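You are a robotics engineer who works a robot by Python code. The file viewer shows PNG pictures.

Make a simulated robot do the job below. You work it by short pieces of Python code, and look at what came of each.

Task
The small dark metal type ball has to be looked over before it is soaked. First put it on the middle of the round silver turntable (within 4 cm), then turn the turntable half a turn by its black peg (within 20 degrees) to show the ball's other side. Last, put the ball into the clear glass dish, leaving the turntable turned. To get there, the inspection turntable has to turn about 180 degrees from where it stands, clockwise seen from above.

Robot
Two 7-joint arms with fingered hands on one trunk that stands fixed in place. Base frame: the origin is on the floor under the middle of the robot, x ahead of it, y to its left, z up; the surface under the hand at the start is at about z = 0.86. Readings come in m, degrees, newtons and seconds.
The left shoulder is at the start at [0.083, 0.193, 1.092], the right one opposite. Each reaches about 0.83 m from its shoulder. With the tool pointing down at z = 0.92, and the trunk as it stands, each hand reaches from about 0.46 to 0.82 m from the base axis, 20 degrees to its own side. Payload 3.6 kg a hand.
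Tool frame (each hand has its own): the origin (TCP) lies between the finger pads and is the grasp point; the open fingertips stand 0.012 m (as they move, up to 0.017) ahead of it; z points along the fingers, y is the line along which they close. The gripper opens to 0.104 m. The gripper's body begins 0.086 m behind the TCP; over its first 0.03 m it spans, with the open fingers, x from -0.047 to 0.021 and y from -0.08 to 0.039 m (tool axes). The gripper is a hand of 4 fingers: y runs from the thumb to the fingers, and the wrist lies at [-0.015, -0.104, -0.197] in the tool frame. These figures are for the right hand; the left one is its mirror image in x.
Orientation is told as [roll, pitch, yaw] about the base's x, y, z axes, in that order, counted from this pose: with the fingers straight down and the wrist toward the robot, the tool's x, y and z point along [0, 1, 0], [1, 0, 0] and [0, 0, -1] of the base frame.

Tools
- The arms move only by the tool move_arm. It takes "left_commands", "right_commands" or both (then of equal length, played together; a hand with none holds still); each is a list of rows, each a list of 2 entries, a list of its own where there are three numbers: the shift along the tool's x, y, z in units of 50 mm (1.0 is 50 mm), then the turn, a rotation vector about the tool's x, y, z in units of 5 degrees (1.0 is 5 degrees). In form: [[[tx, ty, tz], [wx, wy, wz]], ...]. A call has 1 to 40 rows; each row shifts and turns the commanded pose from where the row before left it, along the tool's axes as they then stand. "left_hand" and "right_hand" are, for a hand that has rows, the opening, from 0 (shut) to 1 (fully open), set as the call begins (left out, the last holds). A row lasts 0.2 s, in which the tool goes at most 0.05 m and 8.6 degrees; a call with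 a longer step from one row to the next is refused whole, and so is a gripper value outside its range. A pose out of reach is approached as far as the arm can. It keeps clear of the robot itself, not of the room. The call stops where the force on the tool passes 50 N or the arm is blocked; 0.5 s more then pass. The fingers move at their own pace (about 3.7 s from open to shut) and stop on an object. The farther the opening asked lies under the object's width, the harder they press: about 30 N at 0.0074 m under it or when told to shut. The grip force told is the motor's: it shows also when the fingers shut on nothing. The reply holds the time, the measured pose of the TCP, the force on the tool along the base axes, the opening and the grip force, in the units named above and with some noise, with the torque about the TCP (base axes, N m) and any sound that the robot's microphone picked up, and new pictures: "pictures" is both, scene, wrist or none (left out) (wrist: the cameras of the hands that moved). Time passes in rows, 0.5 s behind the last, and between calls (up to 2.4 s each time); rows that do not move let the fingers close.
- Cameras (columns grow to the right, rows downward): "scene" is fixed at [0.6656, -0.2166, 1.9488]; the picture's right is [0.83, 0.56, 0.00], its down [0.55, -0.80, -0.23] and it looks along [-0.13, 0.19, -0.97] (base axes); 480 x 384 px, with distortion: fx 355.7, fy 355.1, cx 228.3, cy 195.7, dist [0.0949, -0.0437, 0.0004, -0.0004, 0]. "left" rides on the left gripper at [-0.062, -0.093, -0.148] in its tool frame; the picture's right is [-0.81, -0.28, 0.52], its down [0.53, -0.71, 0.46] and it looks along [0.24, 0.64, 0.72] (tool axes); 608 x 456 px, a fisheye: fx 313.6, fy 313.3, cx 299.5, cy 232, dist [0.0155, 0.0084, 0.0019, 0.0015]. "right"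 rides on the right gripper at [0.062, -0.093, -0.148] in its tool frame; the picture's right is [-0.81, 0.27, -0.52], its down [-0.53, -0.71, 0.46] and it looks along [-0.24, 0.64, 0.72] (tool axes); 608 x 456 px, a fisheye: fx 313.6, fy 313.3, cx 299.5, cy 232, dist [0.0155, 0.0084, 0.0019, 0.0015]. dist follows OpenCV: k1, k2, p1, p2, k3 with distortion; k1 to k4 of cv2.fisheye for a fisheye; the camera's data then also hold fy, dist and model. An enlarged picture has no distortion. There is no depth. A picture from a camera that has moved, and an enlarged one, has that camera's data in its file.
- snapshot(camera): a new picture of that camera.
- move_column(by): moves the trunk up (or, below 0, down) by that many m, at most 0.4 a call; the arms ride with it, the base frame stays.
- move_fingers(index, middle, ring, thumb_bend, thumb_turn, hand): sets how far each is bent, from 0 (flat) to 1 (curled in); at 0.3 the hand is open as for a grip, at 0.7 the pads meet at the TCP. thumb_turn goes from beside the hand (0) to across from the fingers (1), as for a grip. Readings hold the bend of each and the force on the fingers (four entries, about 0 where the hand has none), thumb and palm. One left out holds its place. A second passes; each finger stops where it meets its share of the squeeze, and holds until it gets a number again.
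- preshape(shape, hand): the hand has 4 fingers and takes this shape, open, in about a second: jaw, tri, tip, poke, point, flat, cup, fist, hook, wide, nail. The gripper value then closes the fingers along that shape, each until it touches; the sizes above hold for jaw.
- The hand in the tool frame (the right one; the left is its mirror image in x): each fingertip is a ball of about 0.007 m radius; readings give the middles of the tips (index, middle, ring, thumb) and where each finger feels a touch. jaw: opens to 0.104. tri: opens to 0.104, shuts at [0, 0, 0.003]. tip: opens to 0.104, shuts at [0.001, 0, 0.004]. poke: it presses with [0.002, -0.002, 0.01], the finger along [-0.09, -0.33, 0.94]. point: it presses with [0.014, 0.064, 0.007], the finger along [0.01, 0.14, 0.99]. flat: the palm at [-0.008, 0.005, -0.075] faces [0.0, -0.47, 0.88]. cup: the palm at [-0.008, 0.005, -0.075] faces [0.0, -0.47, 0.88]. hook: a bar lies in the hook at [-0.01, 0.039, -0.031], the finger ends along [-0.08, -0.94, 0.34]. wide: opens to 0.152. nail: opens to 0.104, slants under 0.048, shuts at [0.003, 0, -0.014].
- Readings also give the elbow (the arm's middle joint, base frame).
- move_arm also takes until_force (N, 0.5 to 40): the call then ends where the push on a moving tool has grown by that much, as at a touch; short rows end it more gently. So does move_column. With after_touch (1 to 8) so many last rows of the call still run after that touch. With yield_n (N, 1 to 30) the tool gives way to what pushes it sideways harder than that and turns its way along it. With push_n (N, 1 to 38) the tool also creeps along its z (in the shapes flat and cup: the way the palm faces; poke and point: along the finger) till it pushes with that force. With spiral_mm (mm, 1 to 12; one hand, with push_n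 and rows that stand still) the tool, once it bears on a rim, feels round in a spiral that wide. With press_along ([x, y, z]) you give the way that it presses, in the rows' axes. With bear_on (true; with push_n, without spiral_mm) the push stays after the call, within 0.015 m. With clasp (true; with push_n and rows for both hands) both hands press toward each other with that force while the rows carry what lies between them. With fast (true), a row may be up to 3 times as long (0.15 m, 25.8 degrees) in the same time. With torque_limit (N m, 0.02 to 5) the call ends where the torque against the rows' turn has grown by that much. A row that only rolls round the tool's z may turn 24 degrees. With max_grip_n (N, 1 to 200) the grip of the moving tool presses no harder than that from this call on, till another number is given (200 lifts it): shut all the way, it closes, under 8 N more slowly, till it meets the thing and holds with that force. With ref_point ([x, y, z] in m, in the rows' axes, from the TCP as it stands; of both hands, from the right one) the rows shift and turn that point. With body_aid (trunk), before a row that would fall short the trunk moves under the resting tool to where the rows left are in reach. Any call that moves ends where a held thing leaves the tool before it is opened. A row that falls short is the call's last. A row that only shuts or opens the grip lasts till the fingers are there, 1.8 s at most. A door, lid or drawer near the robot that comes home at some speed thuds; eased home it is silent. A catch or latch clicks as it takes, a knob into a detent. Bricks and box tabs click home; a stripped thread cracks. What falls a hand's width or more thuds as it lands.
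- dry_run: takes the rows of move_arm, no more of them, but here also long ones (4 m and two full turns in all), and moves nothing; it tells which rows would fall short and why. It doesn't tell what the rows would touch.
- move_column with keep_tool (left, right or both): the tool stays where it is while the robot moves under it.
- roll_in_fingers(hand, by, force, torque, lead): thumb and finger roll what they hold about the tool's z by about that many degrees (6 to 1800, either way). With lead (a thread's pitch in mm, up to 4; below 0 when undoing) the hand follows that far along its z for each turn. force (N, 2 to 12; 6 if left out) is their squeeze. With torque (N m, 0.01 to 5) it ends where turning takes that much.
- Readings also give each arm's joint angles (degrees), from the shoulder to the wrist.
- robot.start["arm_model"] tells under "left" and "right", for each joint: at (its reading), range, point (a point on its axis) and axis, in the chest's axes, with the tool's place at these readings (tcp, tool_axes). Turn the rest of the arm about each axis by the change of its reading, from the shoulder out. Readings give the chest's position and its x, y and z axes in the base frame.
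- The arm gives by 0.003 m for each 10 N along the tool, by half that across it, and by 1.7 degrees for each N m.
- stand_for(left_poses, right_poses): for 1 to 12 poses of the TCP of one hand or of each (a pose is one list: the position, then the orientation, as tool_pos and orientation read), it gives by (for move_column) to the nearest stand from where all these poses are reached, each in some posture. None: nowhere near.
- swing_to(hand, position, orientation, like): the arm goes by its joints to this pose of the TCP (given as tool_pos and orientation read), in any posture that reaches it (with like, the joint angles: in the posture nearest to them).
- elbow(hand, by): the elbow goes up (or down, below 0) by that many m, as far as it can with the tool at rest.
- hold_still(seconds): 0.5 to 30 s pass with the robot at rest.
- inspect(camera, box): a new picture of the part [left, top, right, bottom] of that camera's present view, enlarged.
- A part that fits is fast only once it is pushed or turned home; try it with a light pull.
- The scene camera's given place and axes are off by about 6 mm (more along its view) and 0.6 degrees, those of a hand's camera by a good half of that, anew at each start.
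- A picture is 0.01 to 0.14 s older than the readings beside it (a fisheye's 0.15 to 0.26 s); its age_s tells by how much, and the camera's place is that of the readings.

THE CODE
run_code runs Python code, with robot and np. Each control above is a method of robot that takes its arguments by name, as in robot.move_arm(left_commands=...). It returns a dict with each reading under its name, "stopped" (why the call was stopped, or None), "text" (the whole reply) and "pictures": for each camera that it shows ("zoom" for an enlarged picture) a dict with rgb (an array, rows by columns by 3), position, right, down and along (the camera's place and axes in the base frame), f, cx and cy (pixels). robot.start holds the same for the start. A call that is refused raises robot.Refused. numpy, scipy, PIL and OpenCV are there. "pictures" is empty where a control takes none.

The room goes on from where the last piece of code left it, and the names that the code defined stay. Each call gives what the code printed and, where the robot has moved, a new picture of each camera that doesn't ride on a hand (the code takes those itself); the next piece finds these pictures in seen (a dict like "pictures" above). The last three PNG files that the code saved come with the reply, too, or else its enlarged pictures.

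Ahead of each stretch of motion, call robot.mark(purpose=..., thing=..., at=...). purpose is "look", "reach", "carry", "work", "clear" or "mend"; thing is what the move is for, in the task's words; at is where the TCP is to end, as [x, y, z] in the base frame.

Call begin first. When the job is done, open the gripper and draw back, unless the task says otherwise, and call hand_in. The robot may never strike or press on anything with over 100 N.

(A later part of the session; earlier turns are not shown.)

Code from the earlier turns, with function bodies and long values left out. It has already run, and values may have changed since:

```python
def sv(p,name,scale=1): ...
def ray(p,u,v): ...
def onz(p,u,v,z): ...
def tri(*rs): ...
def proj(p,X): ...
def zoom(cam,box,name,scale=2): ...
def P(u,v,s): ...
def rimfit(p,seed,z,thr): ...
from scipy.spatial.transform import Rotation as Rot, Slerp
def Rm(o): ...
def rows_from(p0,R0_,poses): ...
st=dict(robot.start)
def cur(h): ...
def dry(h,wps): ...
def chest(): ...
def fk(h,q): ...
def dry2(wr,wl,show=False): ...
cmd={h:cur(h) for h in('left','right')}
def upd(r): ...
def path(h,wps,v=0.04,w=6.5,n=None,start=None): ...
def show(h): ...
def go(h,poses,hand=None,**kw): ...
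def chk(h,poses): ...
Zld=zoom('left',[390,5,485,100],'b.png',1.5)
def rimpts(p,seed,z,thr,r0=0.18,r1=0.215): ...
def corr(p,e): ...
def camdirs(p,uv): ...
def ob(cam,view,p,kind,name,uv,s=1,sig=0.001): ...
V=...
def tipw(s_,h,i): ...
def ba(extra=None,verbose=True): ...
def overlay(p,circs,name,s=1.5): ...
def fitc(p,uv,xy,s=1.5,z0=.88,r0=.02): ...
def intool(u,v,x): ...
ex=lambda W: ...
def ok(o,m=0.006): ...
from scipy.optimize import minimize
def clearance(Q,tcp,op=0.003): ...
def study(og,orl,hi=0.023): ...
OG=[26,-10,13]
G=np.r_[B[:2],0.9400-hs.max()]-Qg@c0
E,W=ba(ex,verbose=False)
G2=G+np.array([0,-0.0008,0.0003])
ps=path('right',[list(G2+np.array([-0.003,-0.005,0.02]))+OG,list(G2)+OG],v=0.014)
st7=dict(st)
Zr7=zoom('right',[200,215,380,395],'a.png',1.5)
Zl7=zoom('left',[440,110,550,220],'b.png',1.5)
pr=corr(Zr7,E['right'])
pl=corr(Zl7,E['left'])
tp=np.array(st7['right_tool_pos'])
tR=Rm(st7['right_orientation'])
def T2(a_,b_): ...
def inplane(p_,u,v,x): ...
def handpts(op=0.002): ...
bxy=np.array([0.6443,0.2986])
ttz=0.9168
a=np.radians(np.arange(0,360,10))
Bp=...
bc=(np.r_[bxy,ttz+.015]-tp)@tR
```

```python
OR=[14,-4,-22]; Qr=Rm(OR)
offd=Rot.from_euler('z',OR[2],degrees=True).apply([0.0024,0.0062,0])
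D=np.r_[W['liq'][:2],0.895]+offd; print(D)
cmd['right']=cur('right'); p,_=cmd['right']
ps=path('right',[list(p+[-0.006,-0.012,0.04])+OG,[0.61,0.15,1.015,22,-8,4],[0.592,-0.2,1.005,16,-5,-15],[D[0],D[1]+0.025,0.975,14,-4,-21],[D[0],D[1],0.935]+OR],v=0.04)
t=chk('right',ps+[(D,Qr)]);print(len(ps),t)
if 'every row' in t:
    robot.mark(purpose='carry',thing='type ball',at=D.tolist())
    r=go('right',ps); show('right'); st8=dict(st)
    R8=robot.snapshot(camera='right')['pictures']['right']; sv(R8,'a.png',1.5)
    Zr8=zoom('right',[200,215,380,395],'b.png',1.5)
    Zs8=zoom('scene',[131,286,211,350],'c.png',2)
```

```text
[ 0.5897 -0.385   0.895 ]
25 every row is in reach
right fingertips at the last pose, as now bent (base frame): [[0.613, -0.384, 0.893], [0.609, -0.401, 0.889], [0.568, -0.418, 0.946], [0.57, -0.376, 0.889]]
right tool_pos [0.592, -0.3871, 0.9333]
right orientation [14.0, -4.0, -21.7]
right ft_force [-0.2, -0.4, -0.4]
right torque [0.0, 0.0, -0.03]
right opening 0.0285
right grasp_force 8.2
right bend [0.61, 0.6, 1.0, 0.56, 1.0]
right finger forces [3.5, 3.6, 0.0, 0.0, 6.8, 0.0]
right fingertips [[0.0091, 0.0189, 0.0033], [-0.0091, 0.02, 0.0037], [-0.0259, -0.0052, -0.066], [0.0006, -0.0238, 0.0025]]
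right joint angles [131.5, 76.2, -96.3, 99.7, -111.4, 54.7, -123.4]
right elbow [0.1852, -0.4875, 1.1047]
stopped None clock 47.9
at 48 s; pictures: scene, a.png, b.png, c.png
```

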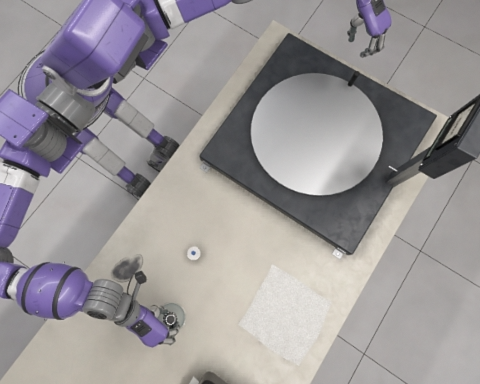

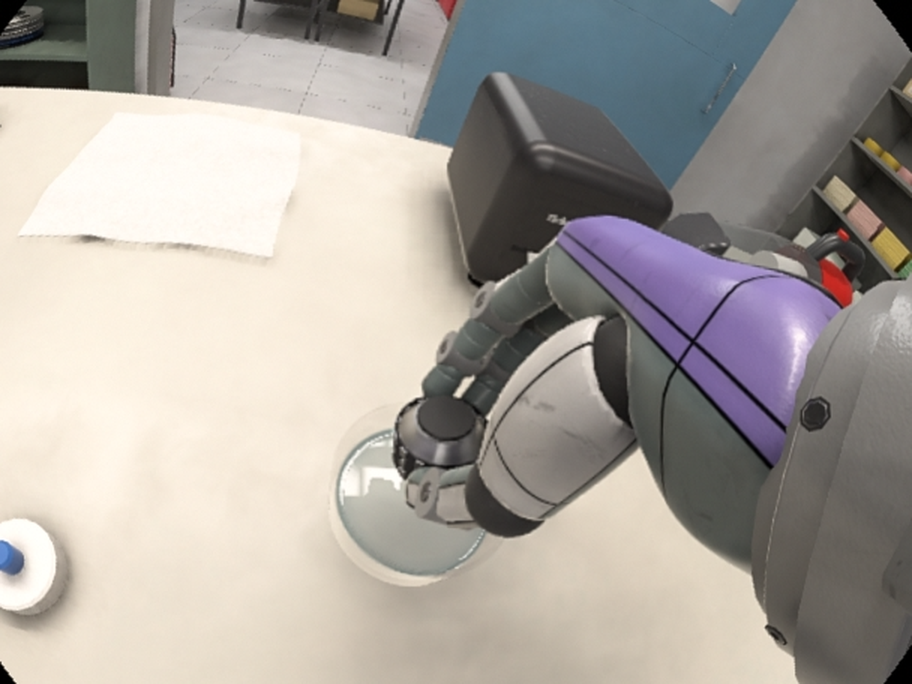

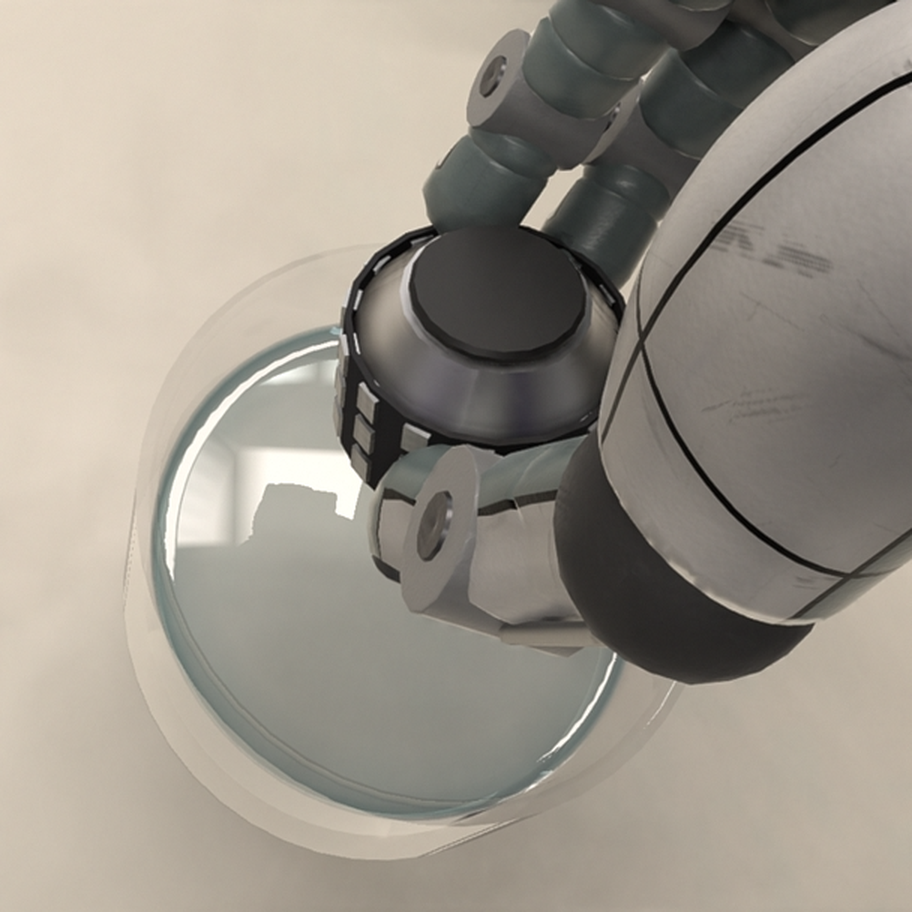

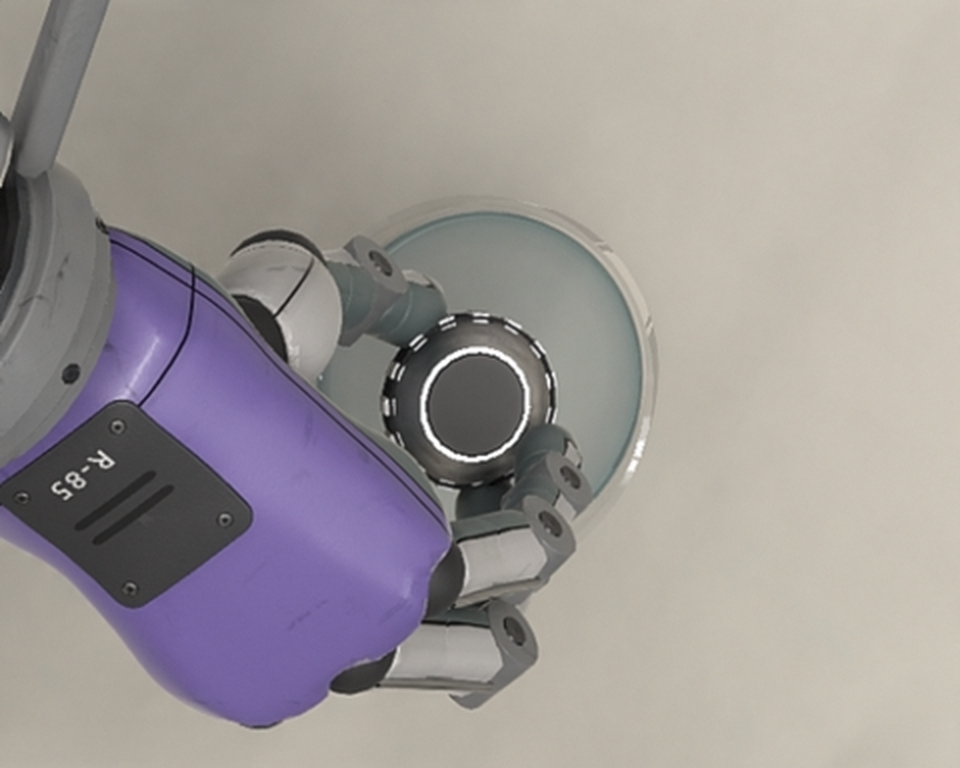

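```python
V['ball2']=[.592,-.385,.942]; V['rim']=[.585,-.39,.896,.043]
ob('right','r8',Zr8,'pt','ball2',(498,289),1.5,.0005); ob('scene','s',Zs8,'pt','ball2',(476,404),2,.0005)
ob('right','r8',Zr8,'circ','liq',[(151,550),(175,443),(240,365),(310,330),(190,690),(270,773),(420,820),(520,793),(600,712)],1.5,.001)
ob('right','r8',Zr8,'circ','rim',[(360,244),(290,263),(210,318),(155,405),(660,715)],1.5,.001)
ob('left','l1',Zld,'circ','rim',[(141,550),(679,320),(580,255),(360,322),(230,410)],1.5,.001)
tp8=np.array(st8['right_tool_pos']); tR8=Rm(st8['right_orientation'])
bt_t=np.array([0.0048,-0.0002,-0.0072])
ex2=lambda W:ex(W)+list((W['ball2']-tp8-tR8@bt_t)/.0008)+list((W['rim'][:2]-W['liq'][:2])/.0002)
E,W=ba(ex2,verbose=False); print(E['r8'],tp8+tR8@bt_t)
overlay(corr(Zr8,E['right']+E['r8']),[W['liq'],W['rim']],'a.png')
print(fitc(corr(Zr8,E['right']+E['r8']),[(128,640),(165,735),(250,820),(370,860)],W['liq'][:2]))
```

```text
scene [0.0001 0.0011 0.0091] [-0.2089 -0.0415  0.456 ]
left [-0.0029 -0.0032  0.0023] [-0.0256 -0.1762  0.0998]
right [-0.0011  0.0009  0.0035] [-0.3718  0.4062  0.0162]
pegtop [0.6386 0.1068 0.9802] [0.0005 0.0005 0.0009]
ball0 [ 0.5148 -0.0792  0.8899] [0.0005 0.0004 0.001 ]
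blue [ 0.5351 -0.2103  0.8901] [0.0007 0.0006 0.0016]
tt [0.6388 0.3    0.9162 0.1989] [0.0007 0.0006 0.0008 0.0004]
liq [ 0.5856 -0.3905  0.8779  0.0383] [0.0007 0.0007 0.0011 0.0002]
ball1 [0.6451 0.2992 0.9458] [0.0007 0.0006 0.0009]
peg1 [0.6414 0.4928 0.9802] [0.001  0.0013 0.0009]
ball2 [ 0.5925 -0.3842  0.9418] [0.0006 0.0006 0.0007]
rim [ 0.5856 -0.3905  0.8954  0.0429] [0.0007 0.0008 0.0013 0.0005]
[-0.0001  0.0002 -0.     -0.0002 -0.0002  0.0001] [ 0.5924 -0.3841  0.9414]
(array([0.8636, 0.0404]), np.float64(0.0002722375646094649))
at 48 s; pictures: a.png
```

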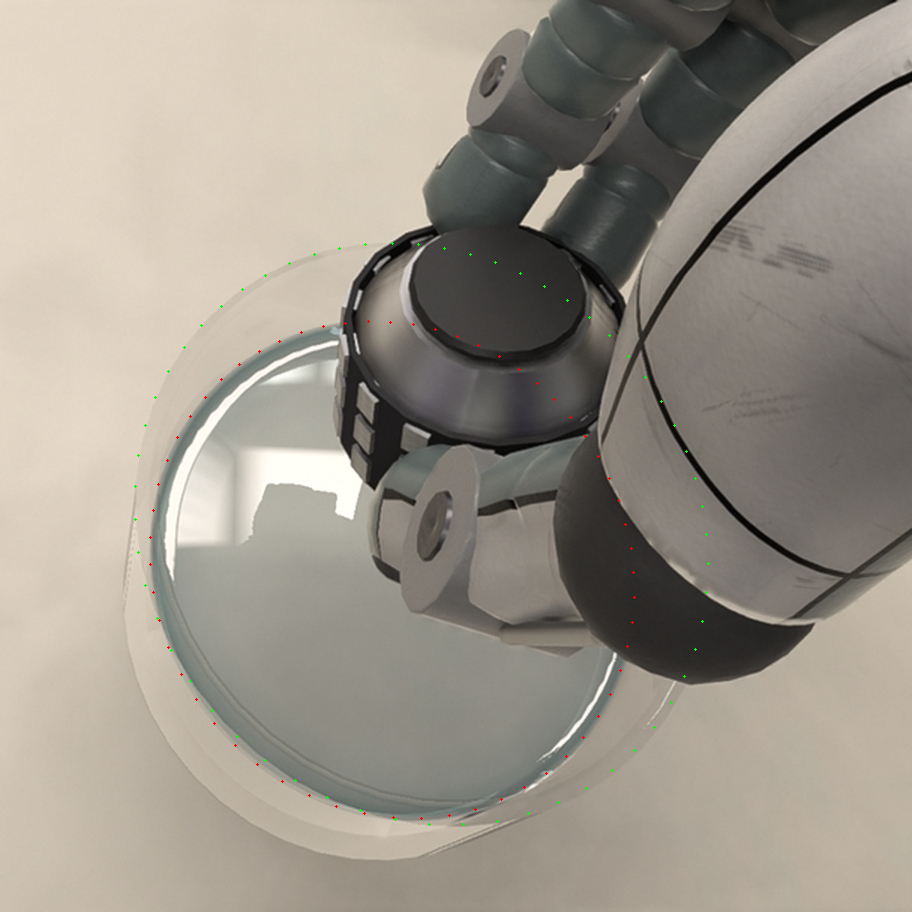

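```python
D=np.r_[W['liq'][:2],0.8935]+offd
cmd['right']=cur('right'); o_=list(st['right_orientation'])
ps=path('right',[[D[0],D[1],0.915]+o_,list(D)+o_],v=0.005)
r=go('right',ps,until_force=2.0); show('right'); st9=dict(st)
tp9=np.array(st['right_tool_pos']); tR9=Rm(st['right_orientation'])
print('ball low',(Bp@tR9.T+tp9)[:,2].min(),'clear',[clearance(tR9,tp9-np.r_[W['liq'][:2],0.8645],op) for op in (0,.002,.003,.004)])
Zr9=zoom('right',[190,205,380,395],'a.png',1.5)
Zs9=zoom('scene',[131,286,211,350],'b.png',2)
```

```text
right tool_pos [0.59, -0.3844, 0.8937]
right orientation [14.0, -4.1, -21.7]
right ft_force [-0.7, 1.0, 0.3]
right torque [-0.02, -0.05, -0.03]
right opening 0.0282
right grasp_force 7.8
right bend [0.61, 0.6, 1.0, 0.56, 1.0]
right finger forces [3.3, 4.6, 0.0, 0.0, 6.9, 0.1]
right fingertips [[0.0091, 0.0189, 0.0033], [-0.0091, 0.02, 0.0037], [-0.0259, -0.0052, -0.066], [0.0006, -0.0238, 0.0025]]
right joint angles [126.7, 76.5, -97.7, 100.7, -116.0, 49.7, -119.4]
right elbow [0.1855, -0.4895, 1.0937]
stopped None clock 50.4
ball low 0.8700702694605845 clear [np.float64(0.00272084647359757), np.float64(0.0010348522435782385), np.float64(0.0001992779817083408), np.float64(-0.0006827378732676814)]
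at 50 s; pictures: scene, a.png, b.png
```

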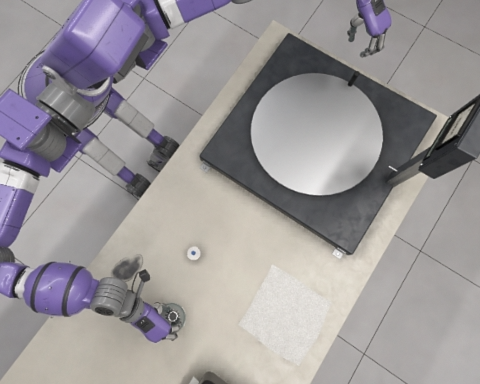

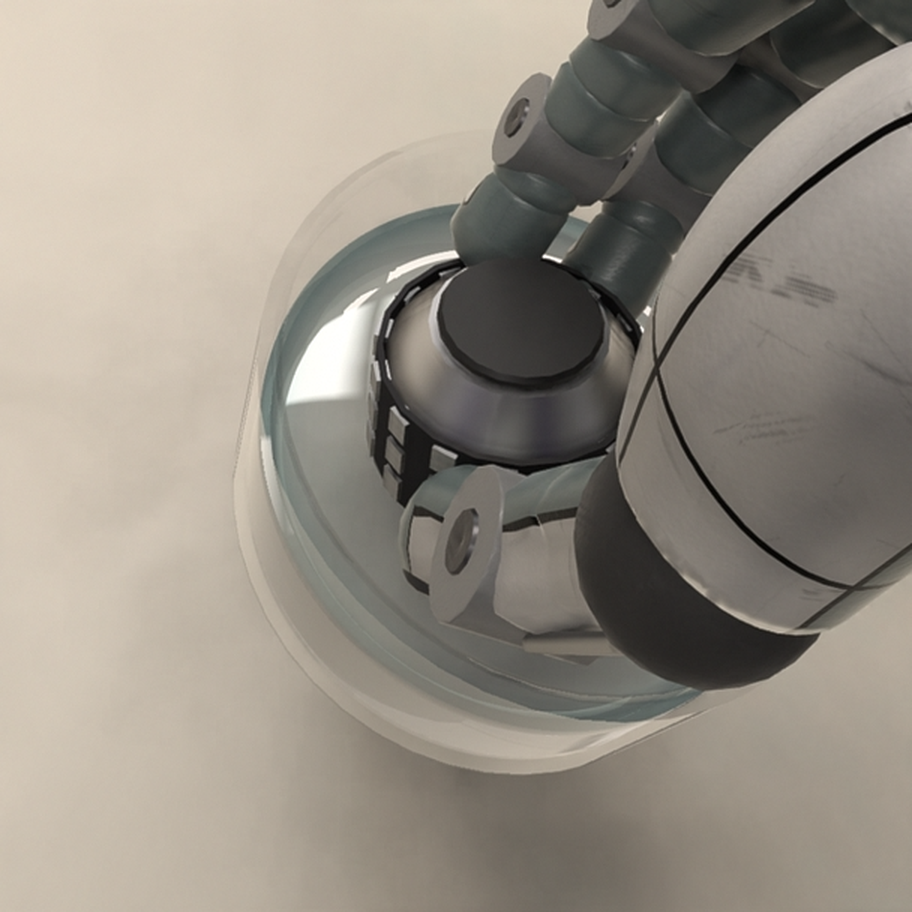

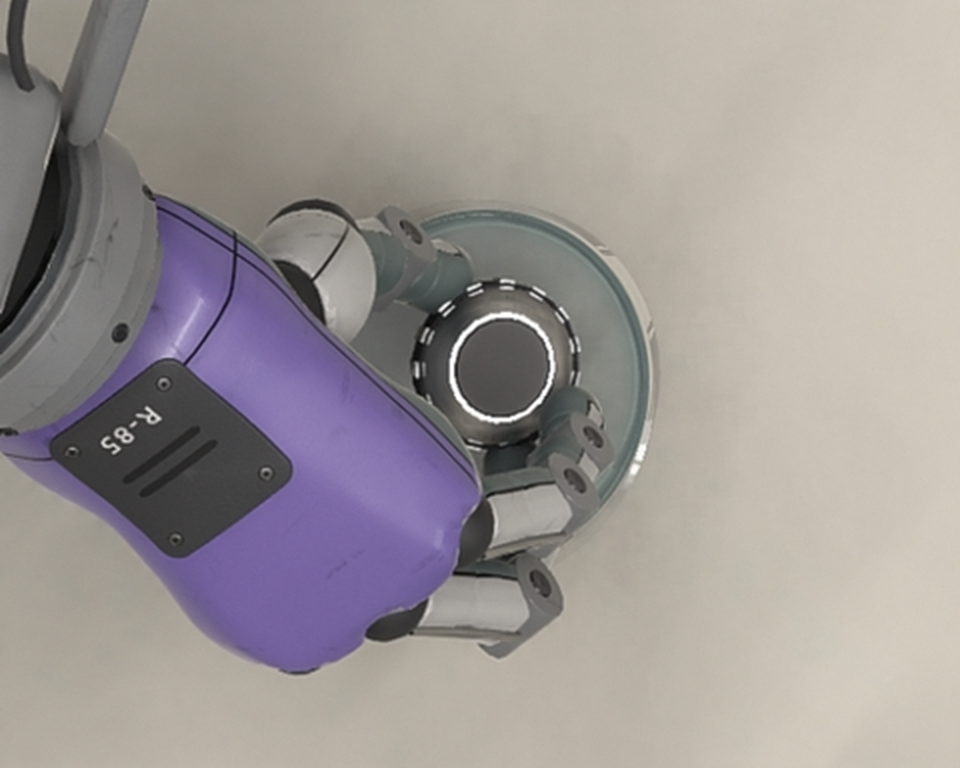

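```python
robot.mark(purpose='clear',thing='type ball',at=[0.56,-0.37,1.04])
r=go('right',[cmd['right']],hand=0.335); show('right'); print(r.get('right_touch'),r.get('right_mean force'),[l for l in r['text'].split('\n') if 'sound' in l or 'hear' in l])
Zr9=zoom('right',[190,205,380,395],'a.png',1.5)
Zs9=zoom('scene',[131,286,211,350],'b.png',2)
```

```text
right tool_pos [0.5901, -0.3845, 0.8942]
right orientation [14.0, -4.1, -21.7]
right ft_force [0.8, 0.7, 0.4]
right torque [0.03, 0.02, -0.02]
right opening 0.0336
right grasp_force 0.0
right bend [0.58, 0.59, 1.0, 0.55, 1.0]
right finger forces [0.1, 1.8, 0.0, 0.1, 1.6, 0.1]
right fingertips [[0.0093, 0.0215, 0.0046], [-0.0093, 0.0222, 0.0033], [-0.0259, -0.0052, -0.066], [0.0003, -0.0261, 0.0019]]
right joint angles [126.7, 76.5, -97.6, 100.7, -116.0, 49.7, -119.4]
right elbow [0.1855, -0.4895, 1.0937]
stopped None clock 51.5
[None, [-0.0109, 0.0413, 0.0001], None, [0.0014, -0.0369, -0.0031]] [-0.13, -0.22, 0.76] []
at 52 s; pictures: scene, a.png, b.png
```

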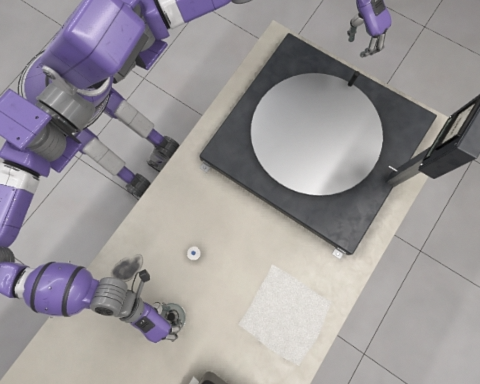

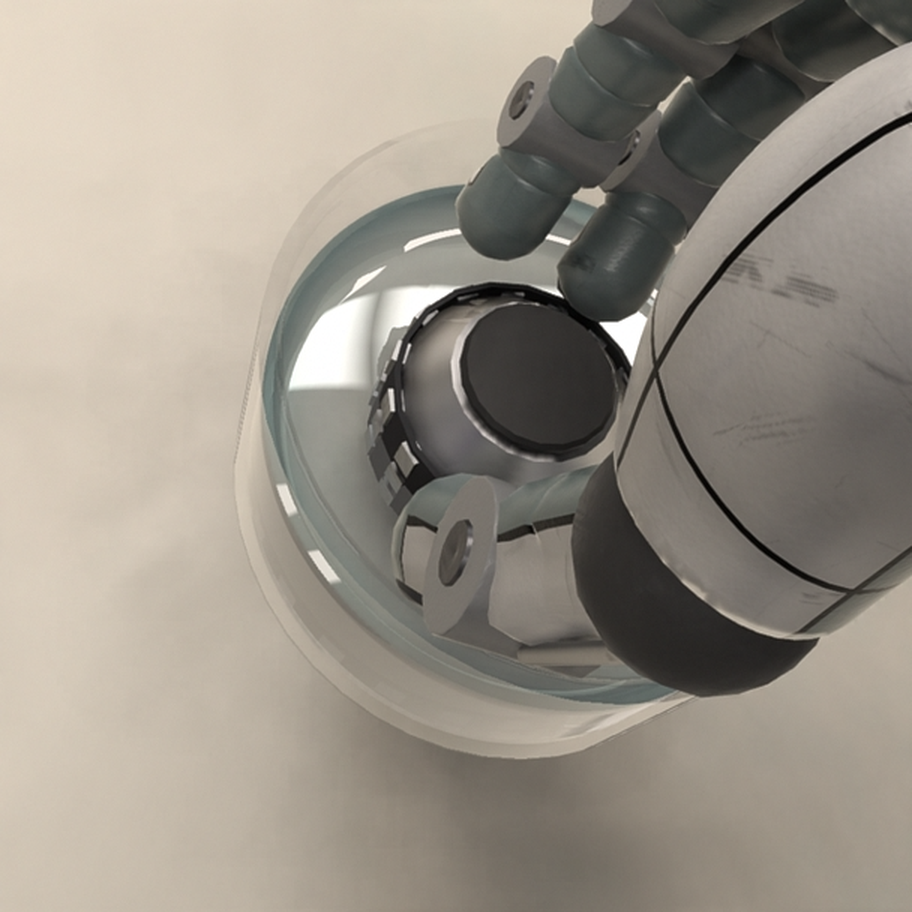

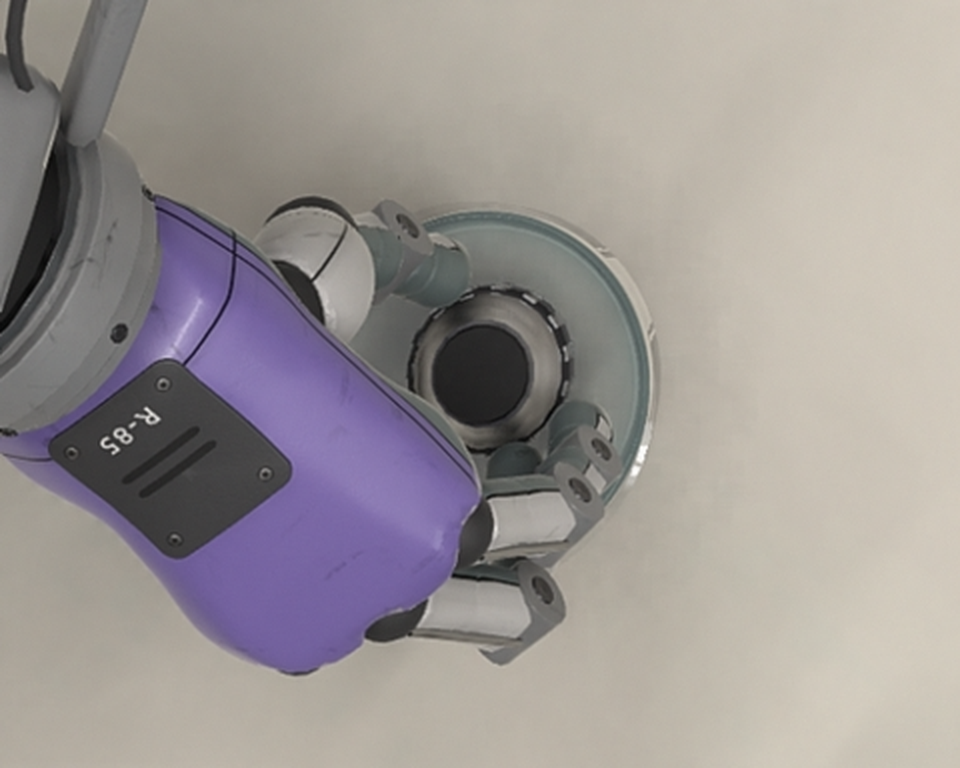

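```python
p,Q=cmd['right']
ps=[(p+np.array([0,0,z]),Q) for z in (0.003,0.009,0.02,0.034)]
r=go('right',ps); print(st['right_finger forces'],st['right_ft_force'],st['stopped'])
if max(st['right_finger forces'])<0.5:
    ps=path('right',[[0.56,-0.375,1.04,6,-2,-20]],v=0.025)
    r=go('right',ps,hand=0.8); show('right')
Za=zoom('scene',[131,286,211,350],'a.png',2)
Zb=zoom('scene',[190,30,450,270],'b.png',2)
Rf=robot.snapshot(camera='right')['pictures']['right']; sv(Rf,'c.png',1.5)
```

```text
[0.0, 0.0, 0.1, 0.0, 0.0, 0.1] [-0.1, 0.8, 0.4] None
right tool_pos [0.5606, -0.3752, 1.0413]
right orientation [6.1, -1.8, -20.0]
right ft_force [0.1, 0.3, -0.2]
right torque [-0.04, 0.0, -0.01]
right opening 0.0854
right grasp_force 0.0
right bend [0.38, 0.38, 0.95, 0.37, 0.98]
right finger forces [0.0, 0.0, 0.0, 0.1, 0.0, 0.0]
right fingertips [[0.0086, 0.0488, 0.0039], [-0.0092, 0.0488, 0.0043], [-0.0252, -0.008, -0.0561], [0.0001, -0.0507, 0.0033]]
right joint angles [144.6, 72.8, -90.4, 101.2, -105.4, 78.6, -129.5]
right elbow [0.1972, -0.4816, 1.1376]
stopped None clock 54.5
at 55 s; pictures: scene, a.png, b.png, c.png
```

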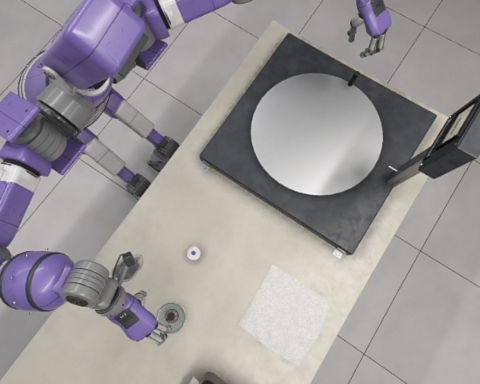

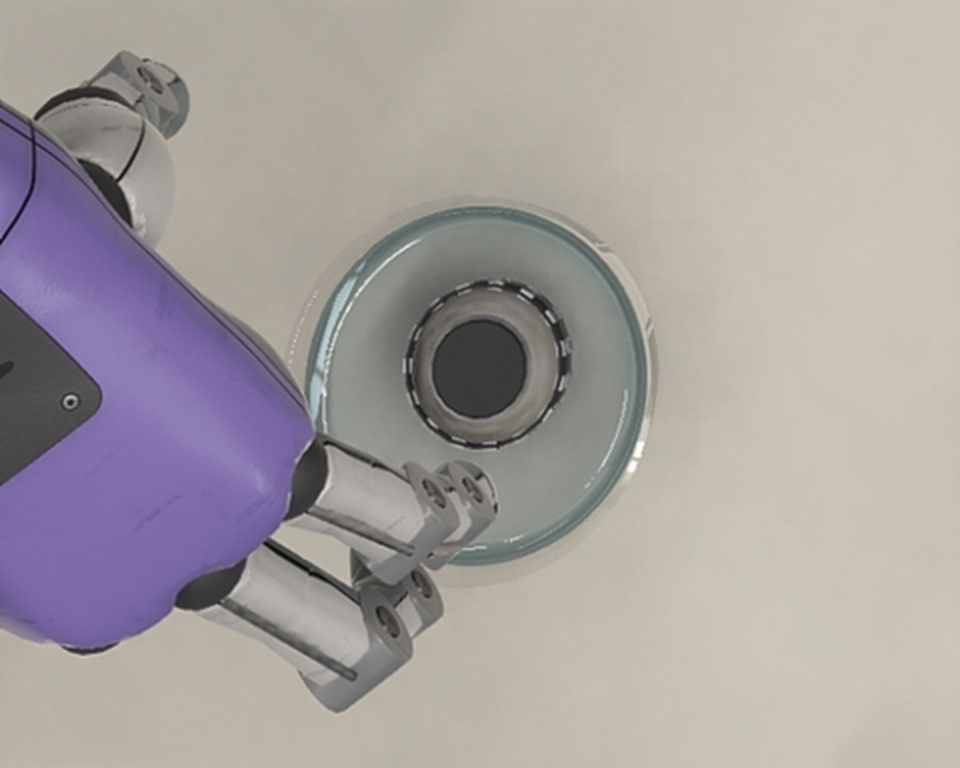

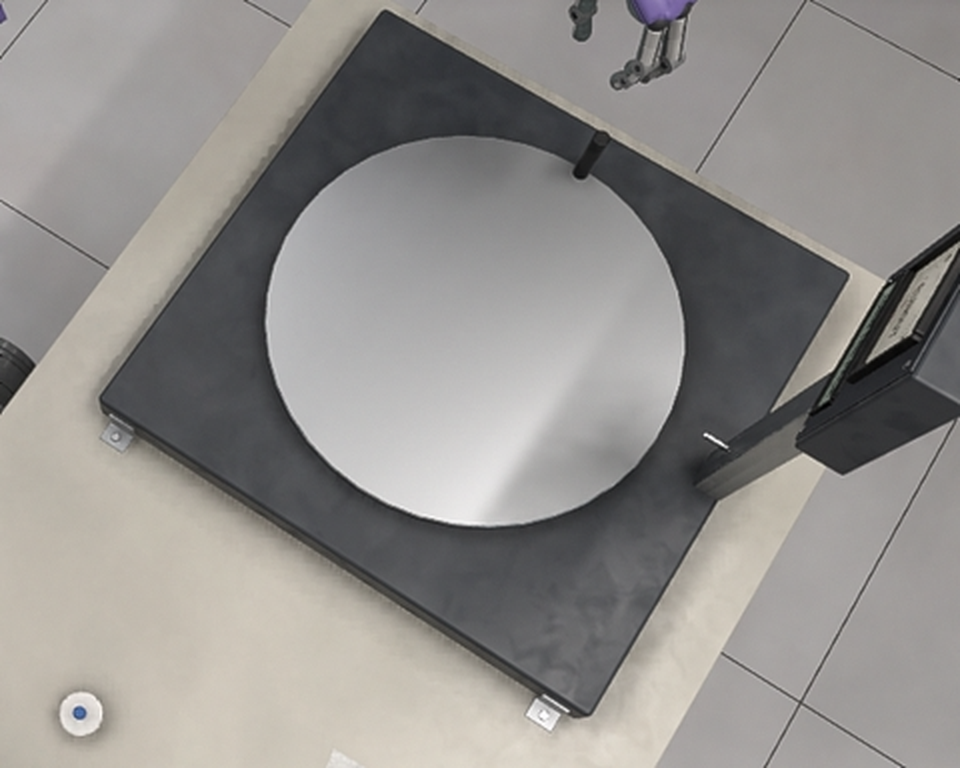

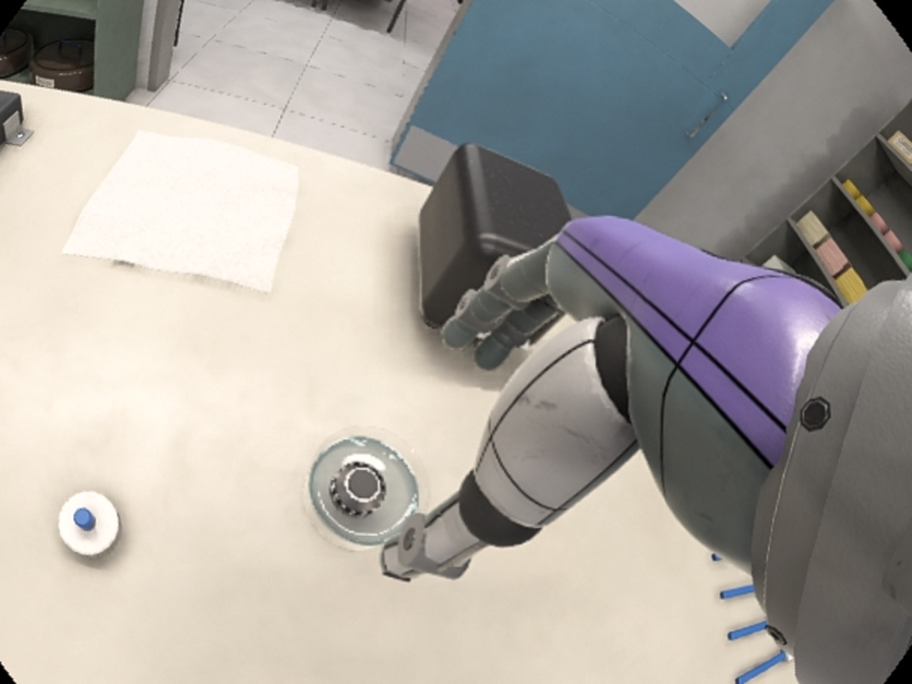

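```python
q=onz(corr(Zb,E['scene']),*P(601,139,2),W['pegtop'][2]); C=W['tt'][:2]
a1=np.degrees(np.arctan2(*(q[:2]-C)[::-1])); a0=np.degrees(np.arctan2(*(W['pegtop'][:2]-C)[::-1]))
print(q,'clockwise',(a0-a1)%360, st['left_tool_pos'],st['left_opening'],st['left_finger forces'])
```

```text
[0.6446 0.4905 0.9802] clockwise 181.69144471203737 [0.6097, 0.5006, 1.0678] 0.0372 [0.0, 0.2, 0.1, 0.0, 0.0, 0.0]
at 55 s; pictures: none, as the robot has not moved
```

Request:
hand_in()

```text
Handed in.
```

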